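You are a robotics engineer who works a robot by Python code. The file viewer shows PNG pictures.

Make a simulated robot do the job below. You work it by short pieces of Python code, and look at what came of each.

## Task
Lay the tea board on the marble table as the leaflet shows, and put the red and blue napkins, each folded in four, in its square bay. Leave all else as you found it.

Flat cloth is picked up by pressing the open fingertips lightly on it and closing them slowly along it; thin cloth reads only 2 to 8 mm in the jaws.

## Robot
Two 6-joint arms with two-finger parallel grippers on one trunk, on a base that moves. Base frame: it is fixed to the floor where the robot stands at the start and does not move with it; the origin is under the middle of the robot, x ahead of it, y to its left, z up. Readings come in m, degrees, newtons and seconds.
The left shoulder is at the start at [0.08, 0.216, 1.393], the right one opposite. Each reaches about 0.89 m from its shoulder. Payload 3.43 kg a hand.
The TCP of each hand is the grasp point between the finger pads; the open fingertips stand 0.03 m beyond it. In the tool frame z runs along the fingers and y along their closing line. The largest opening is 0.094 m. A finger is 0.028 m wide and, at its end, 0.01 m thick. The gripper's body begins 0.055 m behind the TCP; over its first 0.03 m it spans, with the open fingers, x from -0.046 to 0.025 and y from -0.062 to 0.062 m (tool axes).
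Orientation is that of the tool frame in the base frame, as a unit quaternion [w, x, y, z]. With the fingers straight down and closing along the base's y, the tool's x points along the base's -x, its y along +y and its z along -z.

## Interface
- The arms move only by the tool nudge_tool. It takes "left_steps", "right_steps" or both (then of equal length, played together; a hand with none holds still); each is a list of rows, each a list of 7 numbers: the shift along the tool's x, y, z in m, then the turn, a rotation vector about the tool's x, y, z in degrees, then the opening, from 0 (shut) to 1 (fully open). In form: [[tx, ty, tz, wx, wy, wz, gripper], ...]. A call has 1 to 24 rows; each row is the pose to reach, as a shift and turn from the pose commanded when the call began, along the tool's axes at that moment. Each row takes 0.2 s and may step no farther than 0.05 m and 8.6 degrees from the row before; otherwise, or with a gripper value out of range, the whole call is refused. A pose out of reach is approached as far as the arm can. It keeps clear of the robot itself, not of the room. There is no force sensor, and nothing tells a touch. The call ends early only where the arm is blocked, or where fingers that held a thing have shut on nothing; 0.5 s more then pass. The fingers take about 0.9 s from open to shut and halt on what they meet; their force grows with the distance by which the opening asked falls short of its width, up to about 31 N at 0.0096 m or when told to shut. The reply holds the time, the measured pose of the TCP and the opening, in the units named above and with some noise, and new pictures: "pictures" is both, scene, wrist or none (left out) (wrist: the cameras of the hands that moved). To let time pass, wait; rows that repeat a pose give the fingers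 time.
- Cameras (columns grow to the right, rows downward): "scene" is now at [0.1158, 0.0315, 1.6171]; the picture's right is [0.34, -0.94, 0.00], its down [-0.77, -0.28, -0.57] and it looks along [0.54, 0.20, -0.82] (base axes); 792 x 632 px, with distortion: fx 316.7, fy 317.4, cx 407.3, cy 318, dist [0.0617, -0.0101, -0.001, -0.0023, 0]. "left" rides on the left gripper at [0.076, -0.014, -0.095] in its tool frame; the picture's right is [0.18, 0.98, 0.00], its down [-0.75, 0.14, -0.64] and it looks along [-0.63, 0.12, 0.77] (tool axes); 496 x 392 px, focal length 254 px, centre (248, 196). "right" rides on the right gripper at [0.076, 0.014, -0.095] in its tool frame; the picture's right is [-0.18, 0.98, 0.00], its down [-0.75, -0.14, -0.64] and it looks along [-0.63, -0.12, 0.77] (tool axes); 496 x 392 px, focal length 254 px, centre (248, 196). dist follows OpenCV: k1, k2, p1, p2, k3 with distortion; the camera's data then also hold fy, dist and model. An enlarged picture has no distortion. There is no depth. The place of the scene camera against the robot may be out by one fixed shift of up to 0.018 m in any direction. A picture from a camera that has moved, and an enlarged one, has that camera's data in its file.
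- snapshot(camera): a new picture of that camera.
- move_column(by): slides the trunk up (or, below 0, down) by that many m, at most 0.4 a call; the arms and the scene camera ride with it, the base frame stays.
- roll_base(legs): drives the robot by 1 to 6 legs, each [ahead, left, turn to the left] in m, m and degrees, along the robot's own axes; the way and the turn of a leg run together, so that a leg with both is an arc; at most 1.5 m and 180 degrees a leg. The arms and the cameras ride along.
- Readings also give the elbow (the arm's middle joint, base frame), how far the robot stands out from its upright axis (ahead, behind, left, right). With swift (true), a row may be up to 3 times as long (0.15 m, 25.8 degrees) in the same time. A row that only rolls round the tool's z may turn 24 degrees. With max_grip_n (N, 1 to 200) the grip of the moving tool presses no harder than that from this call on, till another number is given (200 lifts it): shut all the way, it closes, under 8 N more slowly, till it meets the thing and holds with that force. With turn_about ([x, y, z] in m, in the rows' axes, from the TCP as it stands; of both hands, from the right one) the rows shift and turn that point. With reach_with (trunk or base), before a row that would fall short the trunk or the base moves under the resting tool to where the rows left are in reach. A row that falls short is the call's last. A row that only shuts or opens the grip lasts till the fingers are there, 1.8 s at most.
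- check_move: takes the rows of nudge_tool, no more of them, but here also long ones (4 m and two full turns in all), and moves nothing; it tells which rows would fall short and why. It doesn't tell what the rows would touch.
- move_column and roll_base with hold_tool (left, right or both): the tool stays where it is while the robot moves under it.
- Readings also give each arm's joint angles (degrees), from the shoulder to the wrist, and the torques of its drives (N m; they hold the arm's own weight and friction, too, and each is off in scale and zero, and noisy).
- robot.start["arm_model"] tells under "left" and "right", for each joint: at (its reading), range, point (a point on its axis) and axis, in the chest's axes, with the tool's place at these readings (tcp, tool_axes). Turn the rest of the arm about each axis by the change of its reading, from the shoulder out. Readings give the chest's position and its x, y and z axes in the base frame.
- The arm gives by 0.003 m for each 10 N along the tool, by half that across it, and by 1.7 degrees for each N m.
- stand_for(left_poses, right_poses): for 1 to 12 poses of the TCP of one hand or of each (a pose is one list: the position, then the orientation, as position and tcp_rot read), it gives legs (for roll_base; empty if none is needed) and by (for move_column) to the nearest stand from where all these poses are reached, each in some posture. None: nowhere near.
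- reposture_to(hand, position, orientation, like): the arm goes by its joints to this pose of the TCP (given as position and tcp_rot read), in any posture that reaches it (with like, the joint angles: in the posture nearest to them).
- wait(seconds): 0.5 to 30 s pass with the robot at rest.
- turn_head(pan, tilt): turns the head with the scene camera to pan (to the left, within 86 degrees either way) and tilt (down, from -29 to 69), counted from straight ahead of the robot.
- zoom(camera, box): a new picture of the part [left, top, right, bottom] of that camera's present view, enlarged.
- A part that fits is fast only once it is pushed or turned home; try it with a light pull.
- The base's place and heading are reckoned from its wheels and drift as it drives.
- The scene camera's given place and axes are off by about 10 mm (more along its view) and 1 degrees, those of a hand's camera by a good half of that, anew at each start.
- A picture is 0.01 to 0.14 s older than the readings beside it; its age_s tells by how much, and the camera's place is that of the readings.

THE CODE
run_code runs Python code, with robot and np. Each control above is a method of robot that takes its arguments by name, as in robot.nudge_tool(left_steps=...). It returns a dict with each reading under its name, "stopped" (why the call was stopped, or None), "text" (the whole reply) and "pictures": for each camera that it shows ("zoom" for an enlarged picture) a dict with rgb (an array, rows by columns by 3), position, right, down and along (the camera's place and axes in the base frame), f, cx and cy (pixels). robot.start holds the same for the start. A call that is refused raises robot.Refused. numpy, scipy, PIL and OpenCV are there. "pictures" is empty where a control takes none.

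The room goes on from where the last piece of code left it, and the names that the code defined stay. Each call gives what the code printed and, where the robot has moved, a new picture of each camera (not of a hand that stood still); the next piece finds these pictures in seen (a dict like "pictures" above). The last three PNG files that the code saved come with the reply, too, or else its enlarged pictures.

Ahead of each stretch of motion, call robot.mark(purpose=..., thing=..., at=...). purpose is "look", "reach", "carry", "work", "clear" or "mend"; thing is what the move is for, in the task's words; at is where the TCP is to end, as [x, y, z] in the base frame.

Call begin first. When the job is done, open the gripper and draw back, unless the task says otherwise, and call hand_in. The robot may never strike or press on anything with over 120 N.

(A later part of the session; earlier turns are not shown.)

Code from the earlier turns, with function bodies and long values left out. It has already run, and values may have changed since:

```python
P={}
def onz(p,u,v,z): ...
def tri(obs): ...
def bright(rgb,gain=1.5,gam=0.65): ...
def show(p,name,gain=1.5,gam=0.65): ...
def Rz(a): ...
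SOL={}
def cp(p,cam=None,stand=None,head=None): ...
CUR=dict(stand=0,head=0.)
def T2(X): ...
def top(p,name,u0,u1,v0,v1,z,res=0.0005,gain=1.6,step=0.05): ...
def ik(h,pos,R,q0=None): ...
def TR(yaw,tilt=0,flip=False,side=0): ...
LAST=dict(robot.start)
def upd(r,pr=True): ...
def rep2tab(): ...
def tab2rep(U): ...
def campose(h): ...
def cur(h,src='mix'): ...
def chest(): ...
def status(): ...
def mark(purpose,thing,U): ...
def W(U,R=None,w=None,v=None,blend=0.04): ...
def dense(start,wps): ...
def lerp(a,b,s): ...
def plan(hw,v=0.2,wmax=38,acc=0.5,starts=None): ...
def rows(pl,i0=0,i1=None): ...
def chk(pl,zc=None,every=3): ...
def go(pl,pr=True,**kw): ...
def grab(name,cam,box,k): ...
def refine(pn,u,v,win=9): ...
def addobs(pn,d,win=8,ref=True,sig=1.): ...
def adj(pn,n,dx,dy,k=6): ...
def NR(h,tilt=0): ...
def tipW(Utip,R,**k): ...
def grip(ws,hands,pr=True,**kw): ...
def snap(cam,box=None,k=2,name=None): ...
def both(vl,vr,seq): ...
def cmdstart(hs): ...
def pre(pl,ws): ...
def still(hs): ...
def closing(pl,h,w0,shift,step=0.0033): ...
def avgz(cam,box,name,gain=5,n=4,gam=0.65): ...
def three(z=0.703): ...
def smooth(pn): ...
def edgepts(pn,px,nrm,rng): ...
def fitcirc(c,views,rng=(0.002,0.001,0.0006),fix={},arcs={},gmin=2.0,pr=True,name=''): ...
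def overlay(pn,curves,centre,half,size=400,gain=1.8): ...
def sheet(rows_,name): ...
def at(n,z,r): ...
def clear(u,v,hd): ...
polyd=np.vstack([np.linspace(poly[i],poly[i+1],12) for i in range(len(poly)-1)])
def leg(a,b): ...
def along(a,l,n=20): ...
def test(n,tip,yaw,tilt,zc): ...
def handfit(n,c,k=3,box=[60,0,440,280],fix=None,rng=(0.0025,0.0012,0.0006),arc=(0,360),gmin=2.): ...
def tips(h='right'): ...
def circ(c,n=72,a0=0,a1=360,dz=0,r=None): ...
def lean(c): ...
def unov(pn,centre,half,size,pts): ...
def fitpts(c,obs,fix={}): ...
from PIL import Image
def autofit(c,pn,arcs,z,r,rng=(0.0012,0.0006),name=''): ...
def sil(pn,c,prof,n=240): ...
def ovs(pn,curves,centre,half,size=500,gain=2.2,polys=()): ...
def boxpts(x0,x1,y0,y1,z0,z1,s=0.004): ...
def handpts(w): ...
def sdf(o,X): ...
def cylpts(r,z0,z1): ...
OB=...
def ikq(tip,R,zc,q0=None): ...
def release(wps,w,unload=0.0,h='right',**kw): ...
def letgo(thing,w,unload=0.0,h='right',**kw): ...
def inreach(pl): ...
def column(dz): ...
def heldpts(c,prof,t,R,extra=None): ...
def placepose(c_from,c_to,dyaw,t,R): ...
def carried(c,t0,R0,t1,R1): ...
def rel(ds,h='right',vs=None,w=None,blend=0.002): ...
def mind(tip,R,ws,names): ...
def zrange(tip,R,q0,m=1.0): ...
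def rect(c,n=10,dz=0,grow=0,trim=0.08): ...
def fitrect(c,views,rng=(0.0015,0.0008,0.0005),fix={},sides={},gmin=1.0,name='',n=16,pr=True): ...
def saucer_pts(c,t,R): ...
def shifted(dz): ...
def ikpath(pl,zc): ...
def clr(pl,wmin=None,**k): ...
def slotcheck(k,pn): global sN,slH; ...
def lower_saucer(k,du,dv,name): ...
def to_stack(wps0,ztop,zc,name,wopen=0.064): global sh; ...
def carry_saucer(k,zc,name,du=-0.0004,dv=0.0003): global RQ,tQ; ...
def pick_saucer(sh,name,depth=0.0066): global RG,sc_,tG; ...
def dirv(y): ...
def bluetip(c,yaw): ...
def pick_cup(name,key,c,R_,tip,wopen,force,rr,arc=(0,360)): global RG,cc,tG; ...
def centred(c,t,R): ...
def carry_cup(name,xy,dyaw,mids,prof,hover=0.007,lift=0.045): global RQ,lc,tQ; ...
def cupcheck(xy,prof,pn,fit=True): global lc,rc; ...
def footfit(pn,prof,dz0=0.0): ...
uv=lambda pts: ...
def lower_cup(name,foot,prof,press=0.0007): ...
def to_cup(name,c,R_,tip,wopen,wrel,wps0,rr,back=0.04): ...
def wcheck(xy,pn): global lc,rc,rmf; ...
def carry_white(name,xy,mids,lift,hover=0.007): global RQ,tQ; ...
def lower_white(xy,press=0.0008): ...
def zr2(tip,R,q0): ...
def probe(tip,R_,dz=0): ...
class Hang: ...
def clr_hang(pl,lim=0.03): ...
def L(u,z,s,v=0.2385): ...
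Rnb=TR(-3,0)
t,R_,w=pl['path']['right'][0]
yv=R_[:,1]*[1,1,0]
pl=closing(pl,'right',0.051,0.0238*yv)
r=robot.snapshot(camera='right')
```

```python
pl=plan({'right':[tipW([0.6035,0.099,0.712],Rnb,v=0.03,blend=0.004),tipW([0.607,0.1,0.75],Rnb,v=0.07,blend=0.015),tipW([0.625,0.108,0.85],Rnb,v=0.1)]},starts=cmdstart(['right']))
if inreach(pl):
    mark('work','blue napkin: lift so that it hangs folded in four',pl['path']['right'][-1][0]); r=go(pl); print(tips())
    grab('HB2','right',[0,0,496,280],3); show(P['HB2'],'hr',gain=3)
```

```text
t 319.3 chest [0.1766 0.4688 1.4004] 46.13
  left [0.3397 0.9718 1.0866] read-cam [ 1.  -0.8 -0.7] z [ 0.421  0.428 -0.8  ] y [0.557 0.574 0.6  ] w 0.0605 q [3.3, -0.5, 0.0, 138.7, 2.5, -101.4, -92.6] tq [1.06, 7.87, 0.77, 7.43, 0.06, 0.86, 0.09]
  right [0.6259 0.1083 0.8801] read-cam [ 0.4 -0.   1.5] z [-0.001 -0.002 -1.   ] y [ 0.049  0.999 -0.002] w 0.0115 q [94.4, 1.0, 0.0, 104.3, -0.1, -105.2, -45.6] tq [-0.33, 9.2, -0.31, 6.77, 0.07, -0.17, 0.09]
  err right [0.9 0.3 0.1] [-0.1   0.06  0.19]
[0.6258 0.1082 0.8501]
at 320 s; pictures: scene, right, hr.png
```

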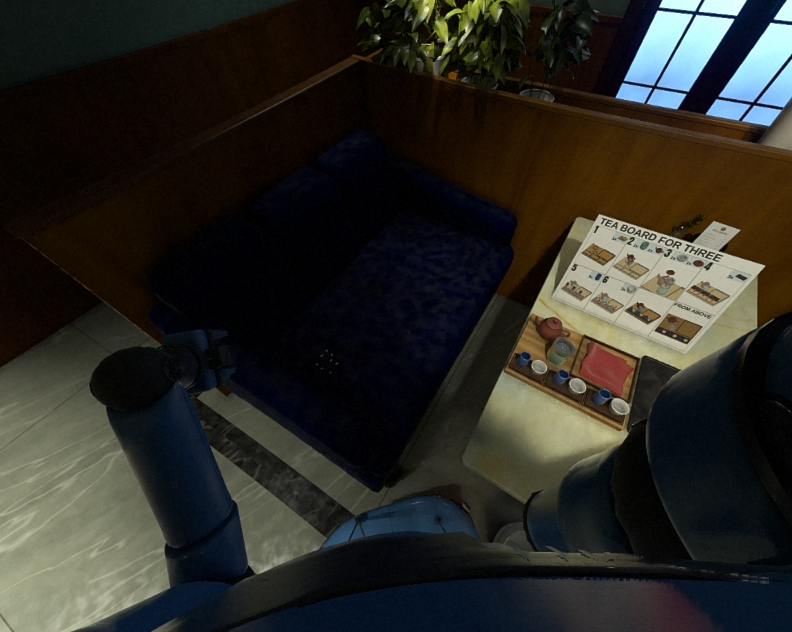

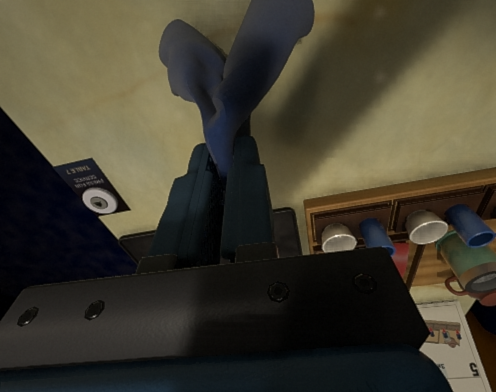

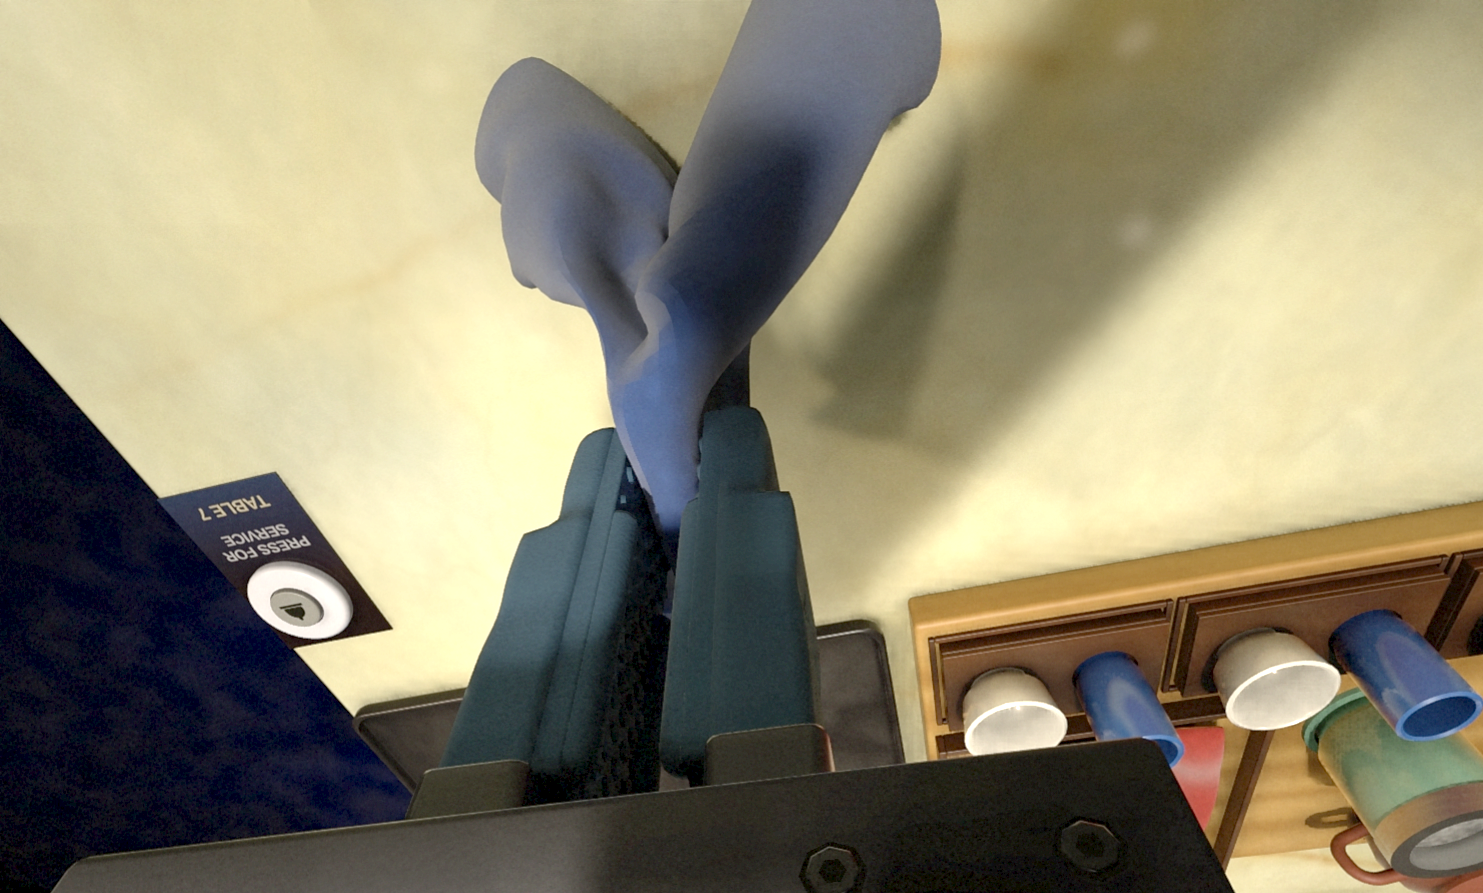

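```python
def clr_hang(pl,lim=0.03):
    best={}
    for i,(t,R_,w) in enumerate(pl['path']['right']):
        tp=t+0.03*R_[:,2]; yaw=np.arctan2(-R_[1,0],-R_[0,0])
        X=np.vstack([boxpts(-0.07,0.065,-0.04,0.03,-0.112,0,0.01),[[-0.06,0.07,-0.095]]])@Rz(yaw).T+tp
        for n,o in OB.items():
            d=sdf(o,X).min()
            if d<best.get(n,(9,))[0]: best[n]=(d,i)
    print('  cloth:',[(k,round(v[0]*1000),v[1]) for k,v in sorted(best.items(),key=lambda kv:kv[1][0]) if v[0]<lim])
pl=plan({'right':[tipW([0.735,0.14,0.903],TR(-25,0),v=0.16,blend=0.04),tipW([0.94,0.22,0.908],TR(-80,0,side=14),v=0.16,blend=0.04),tipW([1.025,0.244,0.856],TR(-90,0,side=28),v=0.1)]},starts=cmdstart(['right']),acc=0.3)
clr(pl); clr_hang(pl); o=ikpath(pl,1.40)
if inreach(pl):
    mark('carry','blue napkin into the square bay',[0.925,0.244,0.775]); r=go(pl); print(tips())
    grab('HB3','right',[0,0,496,280],3); show(P['HB3'],'hr',gain=2.5)
    avgz('scene',[575,305,665,377],'z2',gain=3.5,n=6)
```

```text
clear: []
  cloth: [('bayF', 10, 18), ('bayL', 11, 18), ('B3', 14, 8), ('bayR', 17, 18), ('board', 23, 18)]
  ik: worst e 0.0 J6 -111.0 J4 min 54.0 elbow z 1.039 J1 60.0 94.0 J7 -44.0 74.0 19 rows
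t 324.6 chest [0.1767 0.4688 1.4004] 46.13
  left [0.3399 0.9719 1.0865] read-cam [ 0.9 -0.9 -0.6] z [ 0.421  0.428 -0.8  ] y [0.557 0.574 0.6  ] w 0.0605 q [3.3, -0.5, 0.0, 138.7, 2.5, -101.4, -92.6] tq [1.02, 7.76, 0.8, 7.78, 0.05, 0.91, 0.07]
  right [1.0122 0.244  0.882 ] read-cam [ 0.1 -0.3  1. ] z [ 0.466  0.003 -0.885] y [ 0.885 -0.004  0.466] w 0.0083 q [60.3, 33.5, 0.0, 53.4, 7.7, -60.1, 73.7] tq [-0.63, 20.01, -0.31, 7.7, 0.11, 0.35, 0.07]
  err right [ 1.2 -0.  -0.5] [ 0.26  0.25 -0.14]
[1.0261 0.2441 0.8554]
at 325 s; pictures: scene, right, hr.png, z2.png
```

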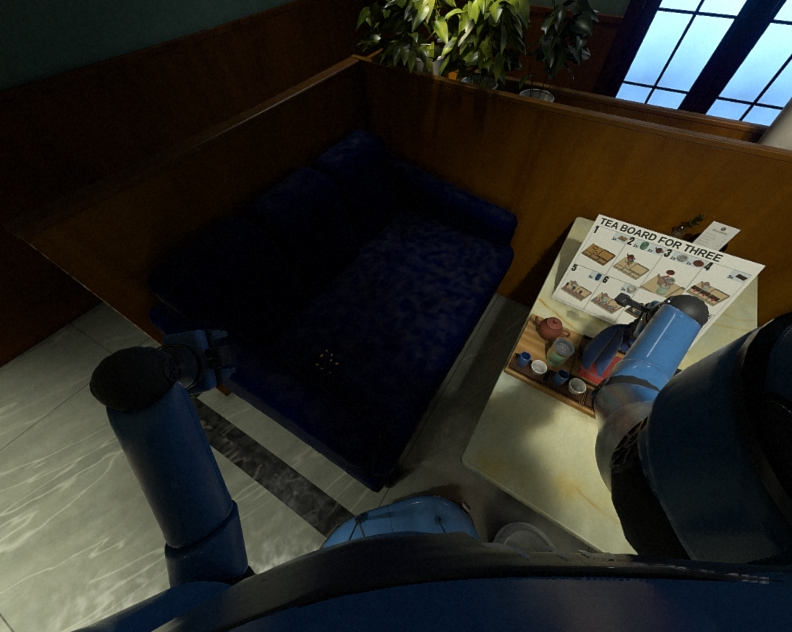

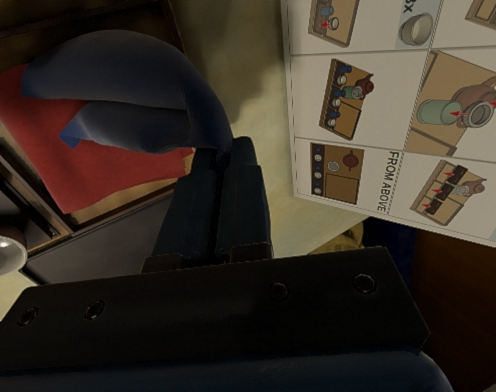

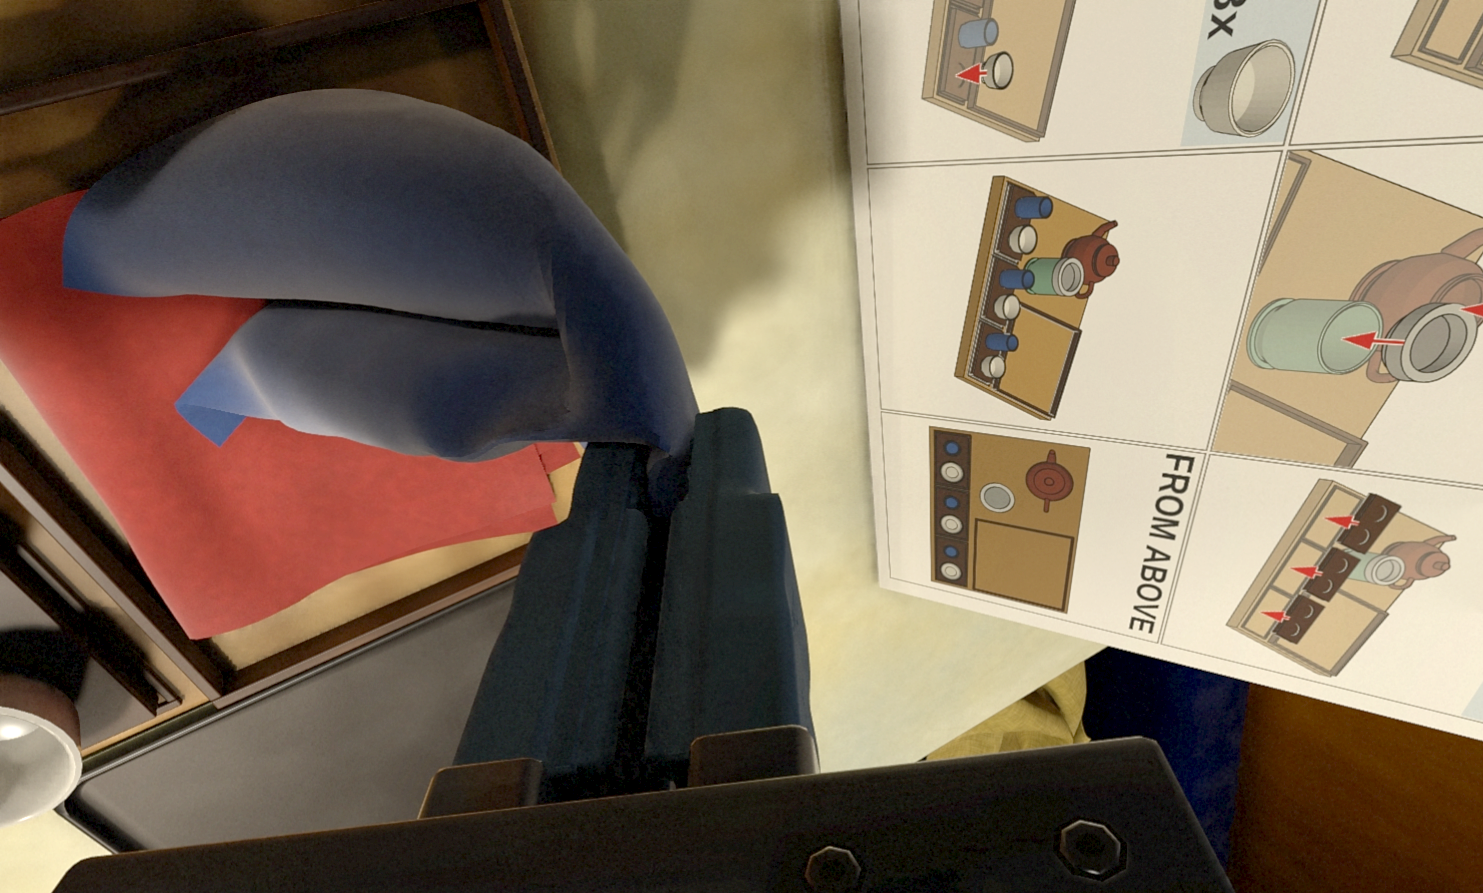

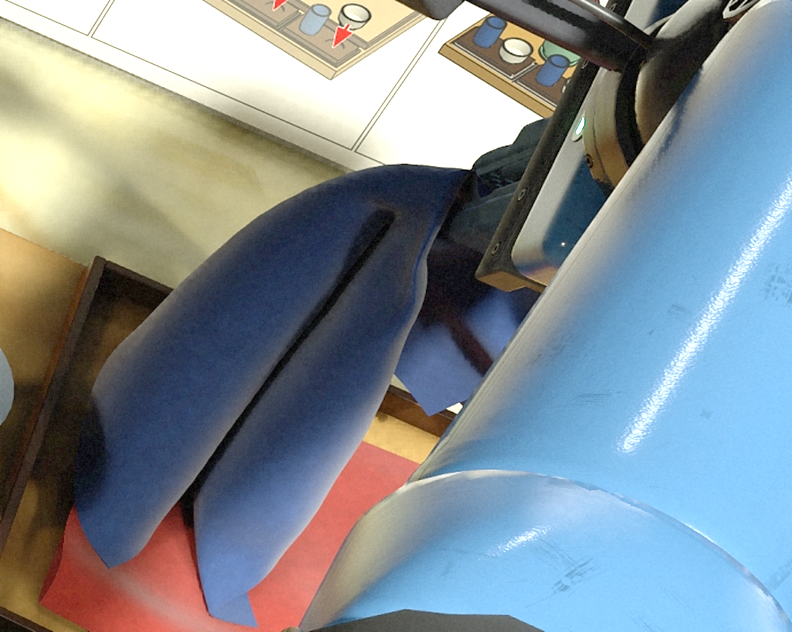

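```python
pS=cp('z2'); pH=cp('HB3'); tp=tips()
for n,a,b in (('upper corner',(65,288),(110,567)),('lower corner',(176,407),(210,617)),('lower corner2',(221,446),(258,627)),('ridge end',(556,290),(388,214)),('bump',(470,461),(415,310))):
    X,e=tri([(pH,*a),(pS,*b)]); print(n,T2(X),T2(X)-tp,e)
for z in (0.74,0.76,0.78):
    print(z,[(T2(onz(pS,x,y,z))-tp).round(3) for x,y in ((430,414),(396,372))])
avgz('scene',[590,315,650,363],'z3',gain=6,n=10)
avgz('right',[10,15,250,185],'z1',gain=4.5,n=6)
a=robot.snapshot(camera='left')['pictures']['left']['rgb']; Image.fromarray(bright(a,2.5)).resize((992,784)).save('l.png')
```

```text
upper corner [0.9275 0.2879 0.7344] [-0.0986  0.0438 -0.121 ] [0.0008, 0.0008]
lower corner [0.9302 0.2532 0.7292] [-0.096   0.0091 -0.1262] [0.0006, 0.0006]
lower corner2 [0.9338 0.2393 0.7305] [-0.0923 -0.0047 -0.1249] [0.0001, 0.0001]
ridge end [1.0158 0.2785 0.8496] [-0.0103  0.0344 -0.0058] [0.0039, 0.0039]
bump [0.9924 0.2567 0.8396] [-0.0337  0.0126 -0.0158] [0.0002, 0.0002]
0.74 [array([ 0.016, -0.035, -0.115]), array([ 0.027, -0.021, -0.115])]
0.76 [array([-0.002, -0.028, -0.095]), array([ 0.01 , -0.015, -0.095])]
0.78 [array([-0.019, -0.021, -0.075]), array([-0.008, -0.008, -0.075])]
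at 325 s; pictures: z3.png, z1.png, l.png
```

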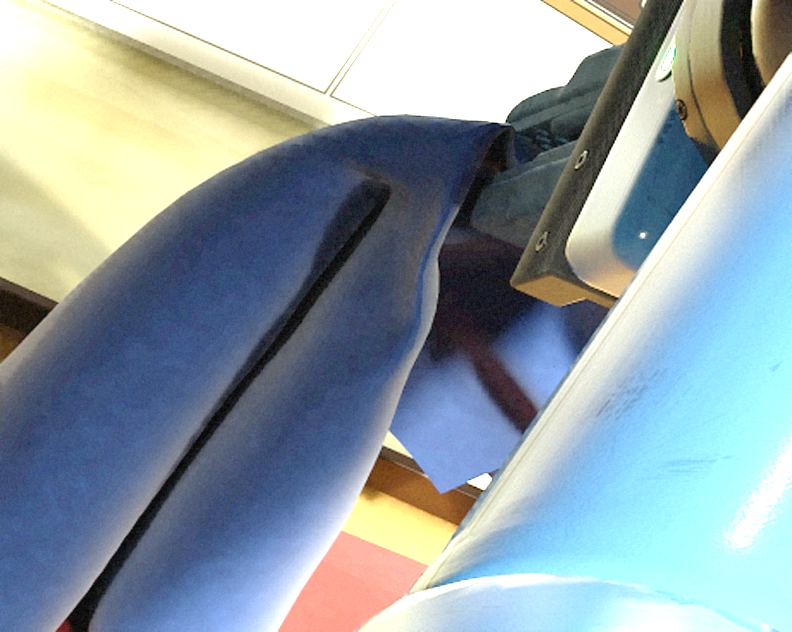

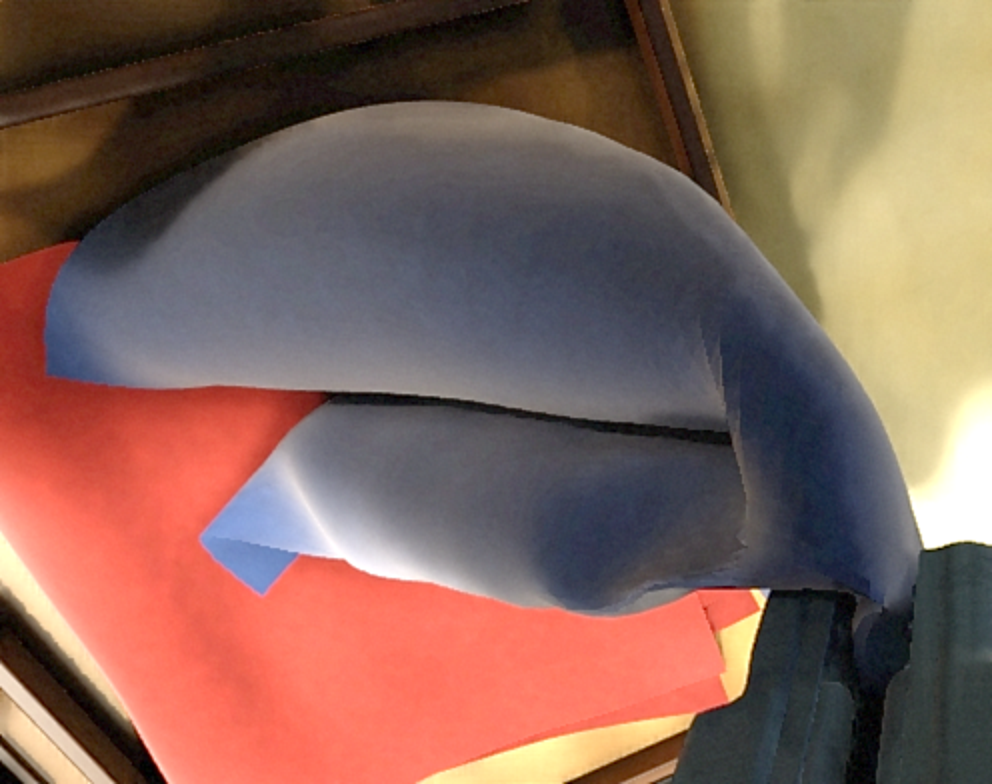

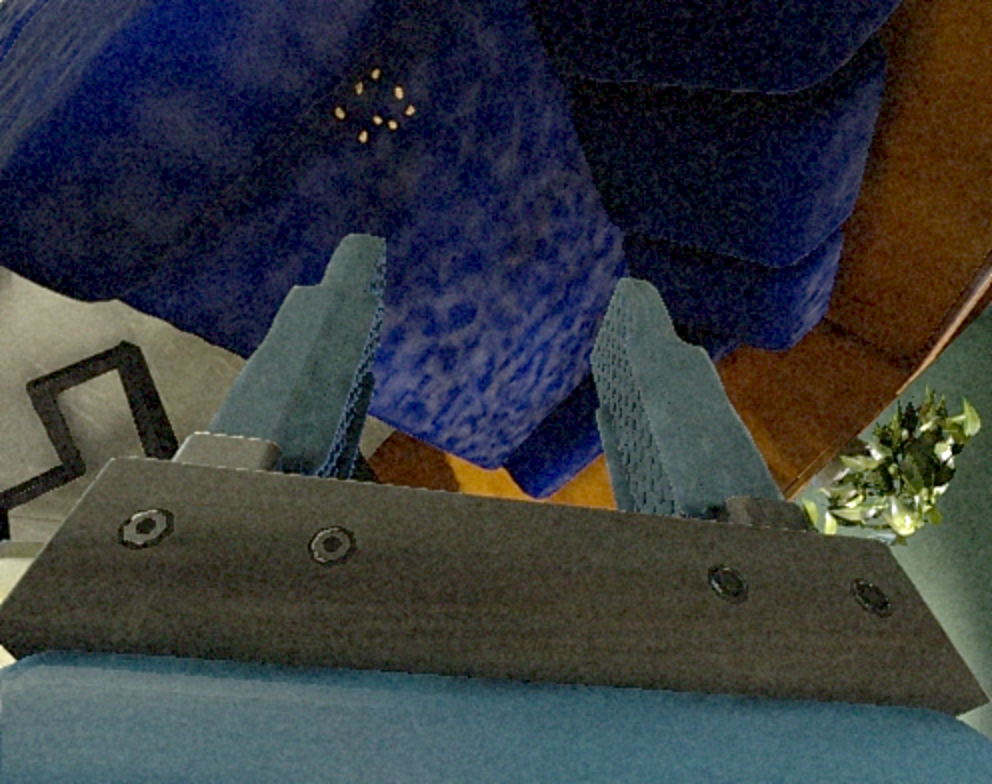

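```python
grab('SC','scene',[495,305,625,420],6); show(P['SC'],'sc',gain=2.4)
for n,c,rr in (('B1',(0.8442,0.4582,0.7788),0.015),('B2',(0.8437,0.3496,0.7788),0.015),('B3',(0.8438,0.2399,0.7788),0.015),('W1',(0.844,0.411,0.7588),0.0221),('W2',(0.8437,0.3017,0.7588),0.0221),('str',(0.9222,0.375,0.7925),0.029)):
    a=fitcirc([c[0]+0.005,c[1]+0.001,c[2],rr],['SA'],rng=(0.002,0.001,0.0006),fix={2:c[2],3:rr},gmin=0.7,pr=False)
    b=fitcirc(a,['SC'],rng=(0.002,0.001,0.0006),fix={2:c[2],3:rr},gmin=0.7,pr=False); print(n,a[:2],((b-a)[:2]*1000).round(1))
avgz('right',[0,200,110,290],'z1',gain=4,n=6)
```

```text
B1 [0.8492 0.4592] [ 0.1 -0.1]
B2 [0.8485 0.35  ] [ 0.1 -0. ]
B3 [0.8488 0.2405] [0.3 0.7]
W1 [0.8491 0.4124] [ 0.1 -0.1]
W2 [0.8484 0.3028] [ 0.  -0.1]
str [0.9267 0.3759] [ 0.1 -0.1]
at 325 s; pictures: sc.png, z1.png
```

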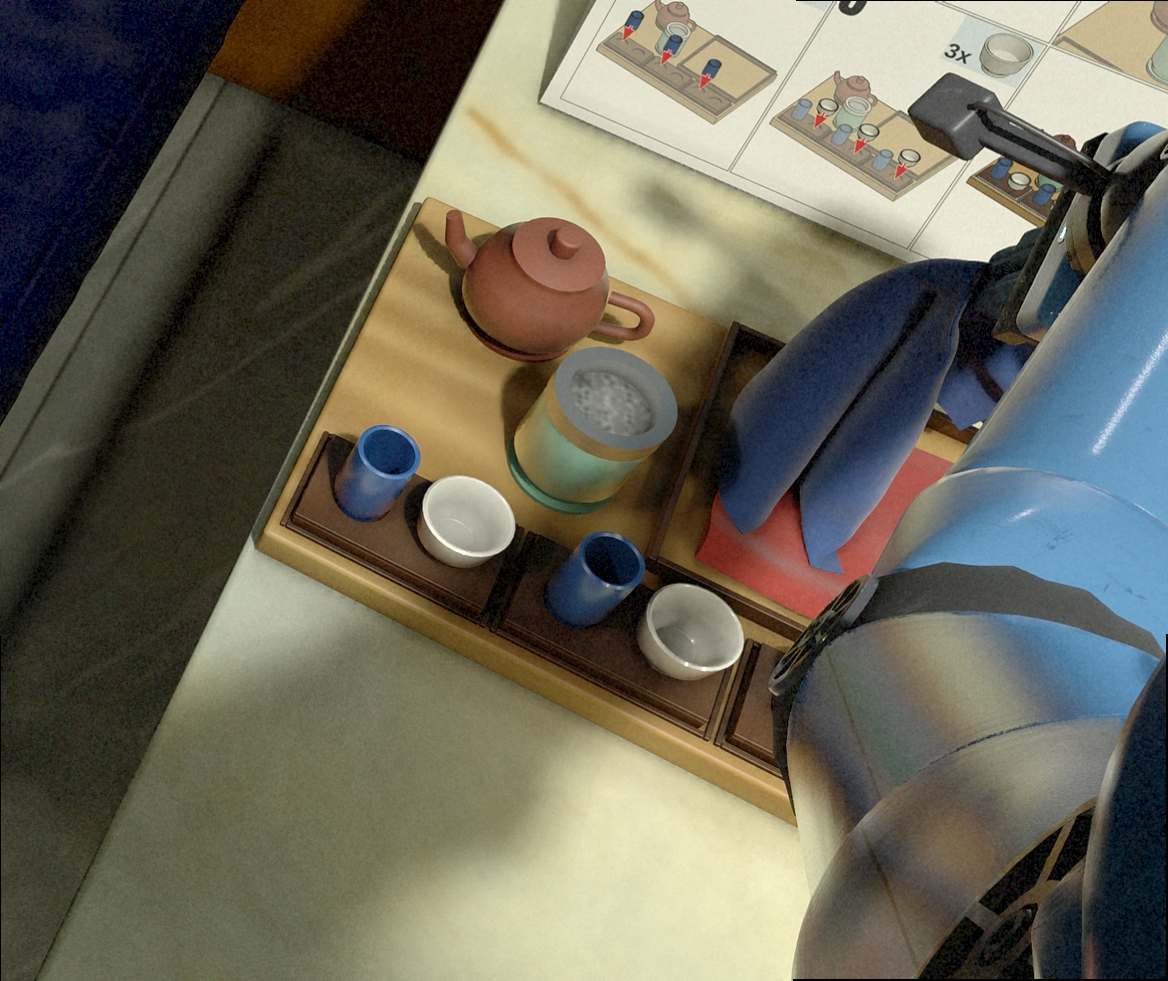

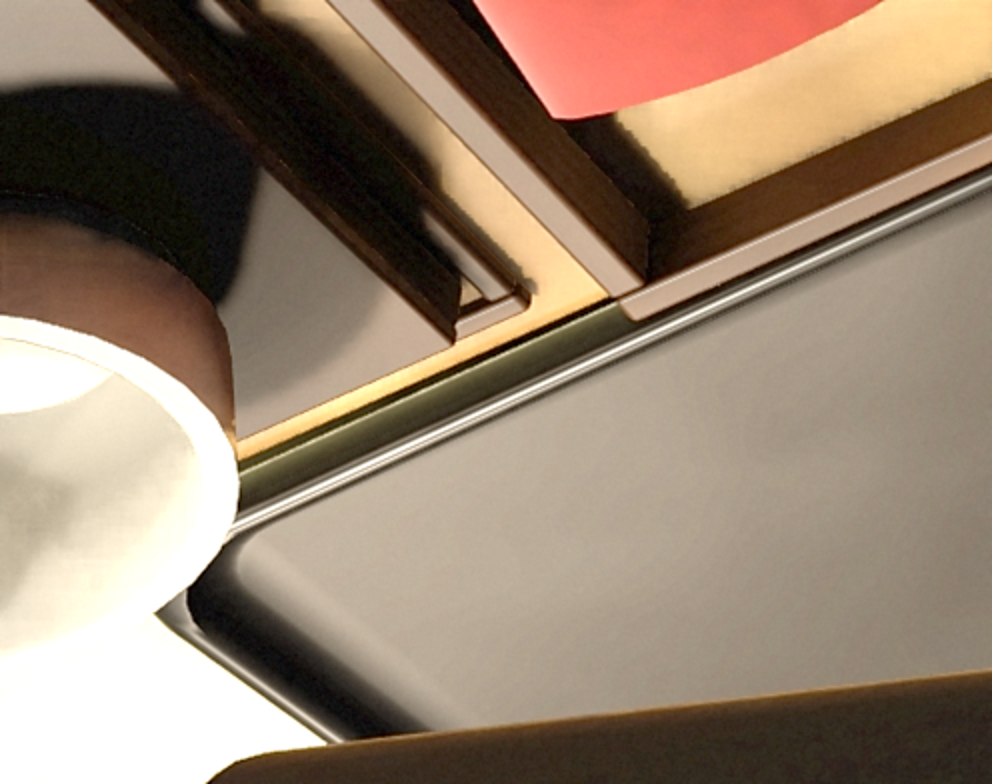

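```python
print({k:np.round(v,4) for k,v in SOL.items() if k.startswith('stand')}); print(polyd.round(3)[::max(1,len(polyd)//40)].tolist())
print(LAST['robot x, y, heading'],LAST['trunk travel left (down, up)'],LAST['stands out'])
for n in ('S0m','S1m','S3m','S5m','S7m','S8m','SC'):
    p=cp(n); print(n,P[n]['stand'],round(P[n]['head'],1),T2(p['position']).round(3))
print('now',clear(0.1767,0.4688,46.13))
for hd in (40,30,20,10,0,-10):
    out=[]
    for v in (0.52,0.48,0.44,0.40,0.36,0.30,0.24):
        us=[u for u in np.arange(-0.1,0.25,0.005) if min(clear(u,v,hd))>0.028]
        out.append((v,round(max(us),3) if us else None))
    print(hd,out)
```

```text
{'stand0': array([ 0., -0., -0.]), 'stand1': array([-0.001 , -0.0013,  0.0003]), 'stand2': array([-0.0015, -0.0011,  0.0005]), 'stand3': array([-0.0046,  0.0051,  0.0095])}
[[0.26, 0.0], [0.26, 0.07], [0.257, 0.121], [0.248, 0.159], [0.24, 0.185], [0.232, 0.21], [0.209, 0.243], [0.189, 0.273], [0.185, 0.292], [0.175, 0.303], [0.158, 0.309], [0.13, 0.305], [0.1, 0.3], [0.049, 0.299], [0.005, 0.296], [-0.05, 0.287], [-0.101, 0.269], [-0.165, 0.24], [-0.255, 0.164], [-0.33, 0.082], [-0.33, -0.045], [-0.285, -0.138], [-0.18, -0.227], [-0.12, -0.26], [-0.065, -0.285], [-0.011, -0.293], [0.035, -0.298], [0.085, -0.3], [0.12, -0.304], [0.155, -0.31], [0.17, -0.305], [0.184, -0.297], [0.188, -0.278], [0.201, -0.254], [0.228, -0.215], [0.238, -0.192], [0.245, -0.17], [0.255, -0.132], [0.26, -0.09], [0.26, -0.02], [0.26, 0.0], [0.26, 0.0]]
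[0.1022, 0.4916, 54.9] [-0.732, 0.108] [0.53, 0.37, 0.34, 0.79]
S0m 0 0.0 [ 0.12  -0.003  1.605]
S1m 1 9.7 [0.152 0.218 1.605]
S3m 1 9.7 [0.152 0.214 1.405]
S5m 2 9.7 [0.187 0.215 1.405]
S7m 2 9.7 [0.187 0.215 1.405]
S8m 3 55.1 [0.295 0.465 1.41 ]
SC 3 55.1 [0.284 0.525 1.613]
now (0.021976222238661455, 0.033935223637882976)
40 [(0.52, 0.13), (0.48, 0.165), (0.44, 0.12), (0.4, 0.055), (0.36, 0.02), (0.3, -0.01), (0.24, -0.01)]
30 [(0.52, 0.125), (0.48, 0.14), (0.44, 0.07), (0.4, 0.035), (0.36, 0.015), (0.3, 0.01), (0.24, 0.015)]
20 [(0.52, 0.11), (0.48, 0.095), (0.44, 0.065), (0.4, 0.05), (0.36, 0.045), (0.3, 0.035), (0.24, 0.03)]
10 [(0.52, 0.095), (0.48, 0.105), (0.44, 0.09), (0.4, 0.08), (0.36, 0.06), (0.3, 0.05), (0.24, 0.045)]
0 [(0.52, 0.08), (0.48, 0.095), (0.44, 0.11), (0.4, 0.095), (0.36, 0.08), (0.3, 0.065), (0.24, 0.06)]
-10 [(0.52, 0.065), (0.48, 0.08), (0.44, 0.09), (0.4, 0.11), (0.36, 0.095), (0.3, 0.08), (0.24, 0.07)]
at 325 s; pictures: none, as the robot has not moved
```

```python
status()
print(CUR, {k:(np.round(v,4) if not isinstance(v,dict) else v) for k,v in SOL.items() if 'stand' in k})
```

```text
t 324.6 chest [0.1767 0.4688 1.4004] 46.13
  left [0.3398 0.9719 1.0866] read-cam [ 1.  -0.9 -0.7] z [ 0.421  0.428 -0.8  ] y [0.557 0.574 0.6  ] w 0.0605 q [3.3, -0.5, 0.0, 138.7, 2.5, -101.4, -92.6] tq [1.02, 7.76, 0.8, 7.78, 0.05, 0.91, 0.07]
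  right [1.0122 0.244  0.882 ] read-cam [ 0.1 -0.3  1. ] z [ 0.466  0.003 -0.885] y [ 0.885 -0.004  0.466] w 0.0083 q [60.3, 33.5, 0.0, 53.4, 7.7, -60.1, 73.7] tq [-0.63, 20.01, -0.31, 7.7, 0.11, 0.35, 0.07]
{'stand': 3, 'head': 55.08777823189293} {'stand0': array([ 0., -0., -0.]), 'stand1': array([-0.001 , -0.0013,  0.0003]), 'stand2': array([-0.0015, -0.0011,  0.0005]), 'stand3': array([-0.0046,  0.0051,  0.0095])}
at 325 s; pictures: none, as the robot has not moved
```

```python
p=robot.snapshot(camera='scene')['pictures']['scene']; Image.fromarray(bright(p['rgb'],1.5,0.65)).resize((1584,1264),Image.BICUBIC).save('a.png')
avgz('right',[0,0,496,392],'b',gain=2.5)
avgz('left',[0,0,496,392],'c',gain=2.0);
print(OB.keys())
```

```text
dict_keys(['table', 'trayfloor', 'trayN', 'trayF', 'trayL', 'trayR', 'board', 'bayN', 'bayF', 'bayL', 'bayR', 'leaflet', 'green', 'pot', 'spout', 'handle', 'lid', 'knob', 's1', 's2', 's3', 'B1', 'B2', 'B3', 'W1', 'W2', 'W3'])
at 325 s; pictures: a.png, b.png, c.png
```

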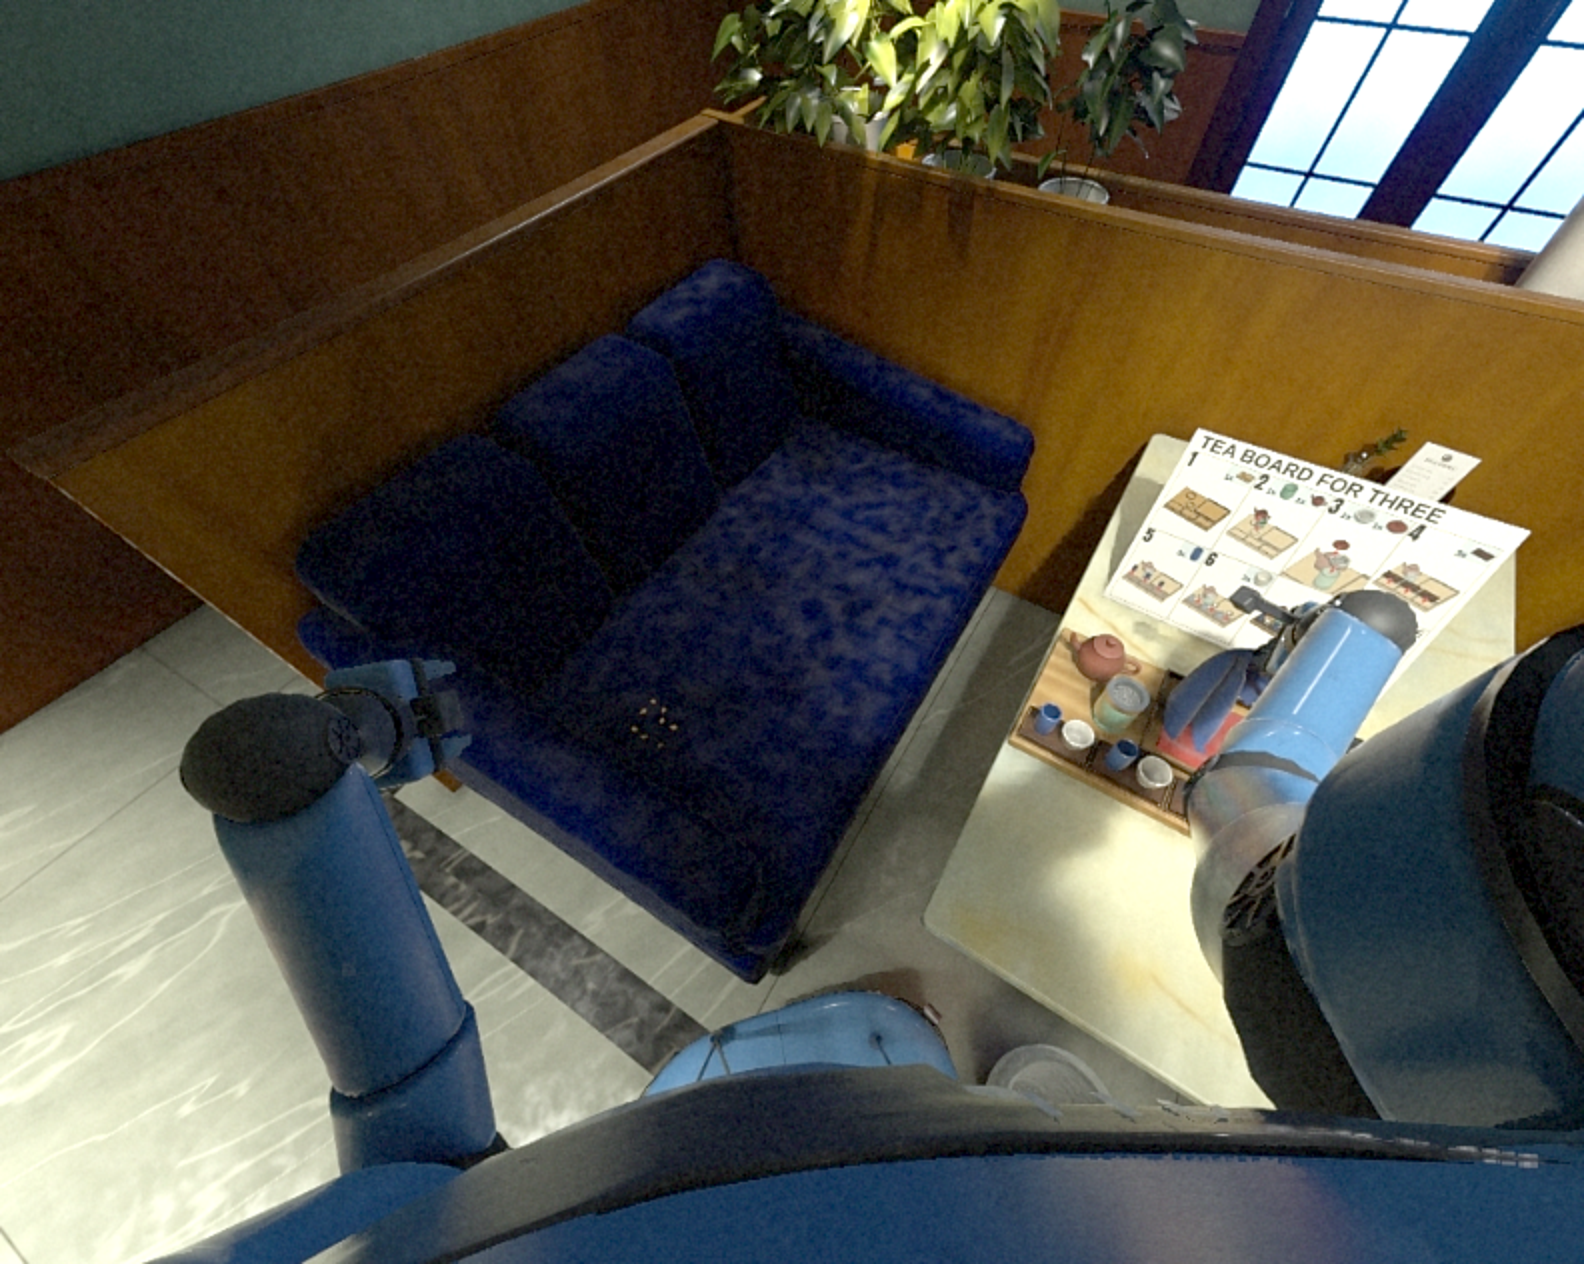

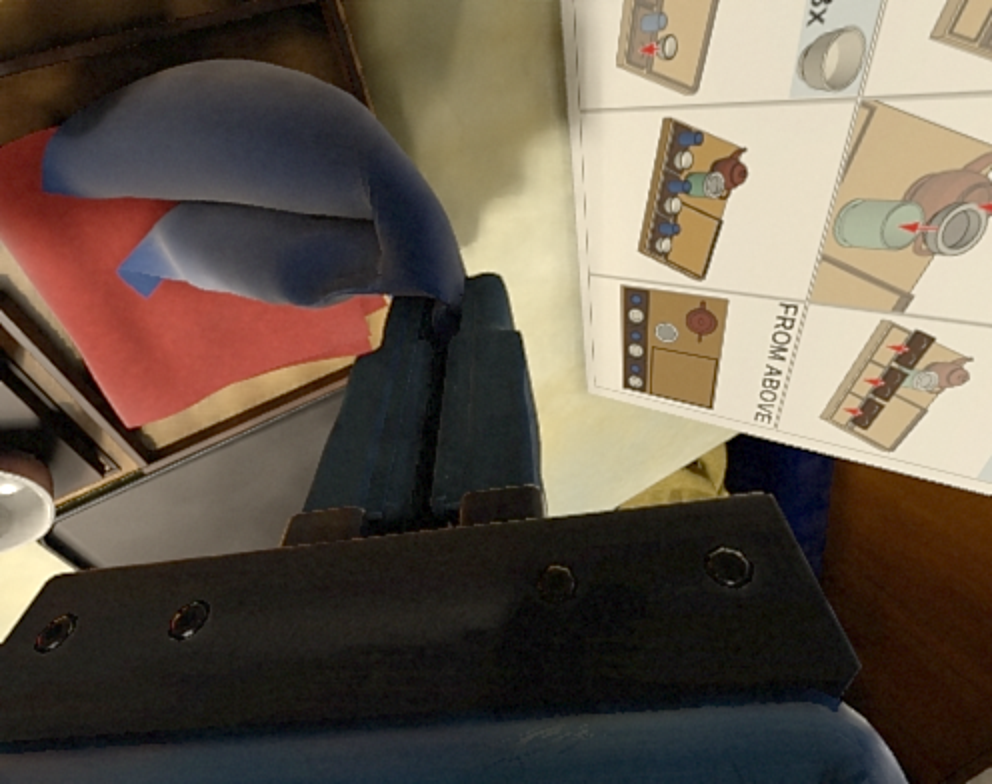

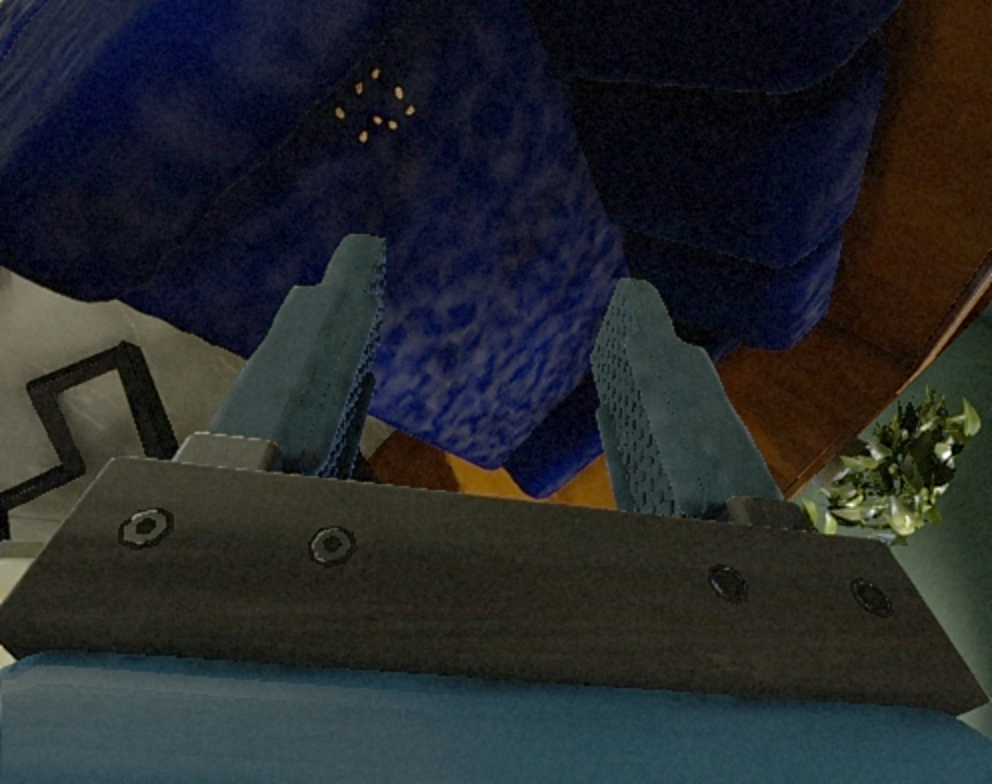

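```python
avgz('scene',[530,285,690,412],'a',gain=1.6);
print({k:(v if not isinstance(v,np.ndarray) else v.shape) for k,v in OB.items()})
```

```text
{'table': ('b', 0.51, 1.6, -0.15, 0.5, 0.66, 0.6987), 'trayfloor': ('b', 0.811, 1.088, -0.143, 0.141, 0.69, 0.7034), 'trayN': ('b', 0.811, 0.817, -0.143, 0.141, 0.69, 0.712), 'trayF': ('b', 1.082, 1.089, -0.143, 0.141, 0.69, 0.712), 'trayL': ('b', 0.811, 1.088, 0.135, 0.142, 0.69, 0.712), 'trayR': ('b', 0.811, 1.088, -0.144, -0.137, 0.69, 0.712), 'board': ('b', 0.806, 1.055, 0.157, 0.49, 0.69, 0.721), 'bayN': ('b', 0.886, 0.891, 0.16, 0.324, 0.7, 0.734), 'bayF': ('b', 1.045, 1.05, 0.16, 0.323, 0.7, 0.734), 'bayL': ('b', 0.886, 1.05, 0.318, 0.323, 0.7, 0.734), 'bayR': ('b', 0.886, 1.05, 0.16, 0.165, 0.7, 0.734), 'leaflet': ('b', 1.145, 1.3, 0.03, 0.5, 0.69, 1.0), 'green': ('c', 0.9222, 0.375, 0.029, 0.721, 0.7925), 'pot': ('c', 1.0036, 0.4225, 0.036, 0.721, 0.7766), 'spout': ('c', 1.0036, 0.472, 0.01, 0.733, 0.777), 'handle': ('c', 1.0036, 0.376, 0.013, 0.738, 0.773), 'lid': ('c', 1.0026, 0.4225, 0.0236, 0.7766, 0.785), 'knob': ('c', 1.0026, 0.4225, 0.007, 0.7766, 0.7966), 's1': ('b', 0.8173, 0.8713, 0.3845, 0.4825, 0.721, 0.732), 's2': ('b', 0.8171, 0.8711, 0.276, 0.374, 0.721, 0.732), 's3': ('b', 0.8164, 0.8704, 0.1665, 0.2645, 0.721, 0.732), 'B1': ('c', 0.8442, 0.4582, 0.015, 0.7288, 0.7788), 'B2': ('c', 0.8437, 0.3496, 0.015, 0.7288, 0.7788), 'B3': ('c', 0.8438, 0.2399, 0.015, 0.7288, 0.7788), 'W1': ('c', 0.844, 0.411, 0.0221, 0.7288, 0.7588), 'W2': ('c', 0.8437, 0.3017, 0.0221, 0.7288, 0.7588), 'W3': ('c', 0.843, 0.1917, 0.0221, 0.7288, 0.7588)}
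at 325 s; pictures: a.png
```

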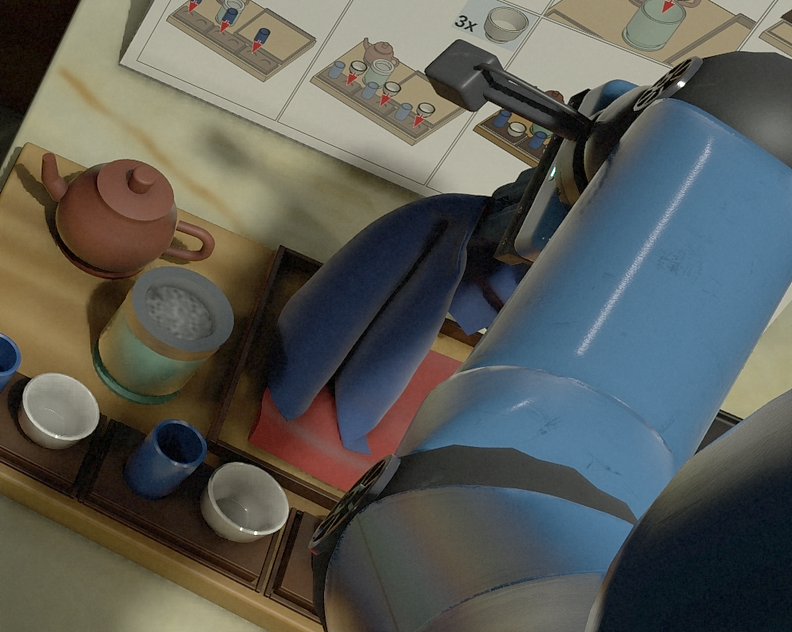

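```python
import linecache
fn=TR.__code__.co_filename; print(fn, letgo.__code__.co_filename, closing.__code__.co_filename)
import re
pat=re.sub(r'\d+',r'\\d+',re.escape(fn))
MY={k:''.join(v[2]) for k,v in linecache.cache.items() if re.fullmatch(pat,k)}
print(len(MY))
for k,s in MY.items():
    if re.search(r"mark\('(mend|work|carry|reach|clear)'\s*,\s*'[^']*napkin",s): print(k,len(s),re.findall(r"mark\('(\w+)','([^']*)'",s))
```

```text
code15 code94 code47
178
code16 5359 [('reach', 'blue napkin')]
code23 294 [('reach', 'red napkin')]
code26 266 [('reach', 'red napkin')]
code28 414 [('reach', 'red napkin')]
code29 454 [('work', 'red napkin')]
code31 450 [('work', 'red napkin')]
code32 277 [('work', 'red napkin')]
code33 637 [('clear', 'red napkin')]
code34 817 [('work', 'blue napkin')]
code36 386 [('work', 'blue napkin')]
code37 383 [('work', 'blue napkin')]
code38 503 [('clear', 'blue napkin')]
code40 437 [('mend', 'blue napkin')]
code41 782 [('mend', 'blue napkin')]
code42 509 [('mend', 'blue napkin')]
code43 541 [('mend', 'blue napkin')]
code44 590 [('mend', 'blue napkin')]
code46 619 [('mend', 'blue napkin')]
code47 555 [('mend', 'blue napkin')]
code48 470 [('mend', 'blue napkin')]
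code50 160 [('mend', 'blue napkin')]
code53 309 [('mend', 'blue napkin')]
code54 565 [('mend', 'blue napkin')]
code57 386 [('mend', 'blue napkin')]
code58 880 [('mend', 'blue napkin')]
code59 303 [('clear', 'blue napkin')]
code66 781 [('clear', 'blue napkin')]
code155 401 [('reach', 'red napkin')]
code156 249 [('reach', 'red napkin')]
code157 480 [('work', 'red napkin: pinch the middle for the second fold')]
code158 401 [('work', 'red napkin: lift so that it hangs folded in four')]
code160 1175 [('carry', 'red napkin into the square bay')]
code162 601 [('carry', 'red napkin into the square bay')]
code164 682 [('reach', 'blue napkin')]
code165 236 [('reach', 'blue napkin')]
code166 455 [('work', 'blue napkin: pinch the middle for the second fold')]
code168 383 [('work', 'blue napkin: lift so that it hangs folded in four')]
code169 982 [('carry', 'blue napkin into the square bay')]
at 325 s; pictures: none, as the robot has not moved
```

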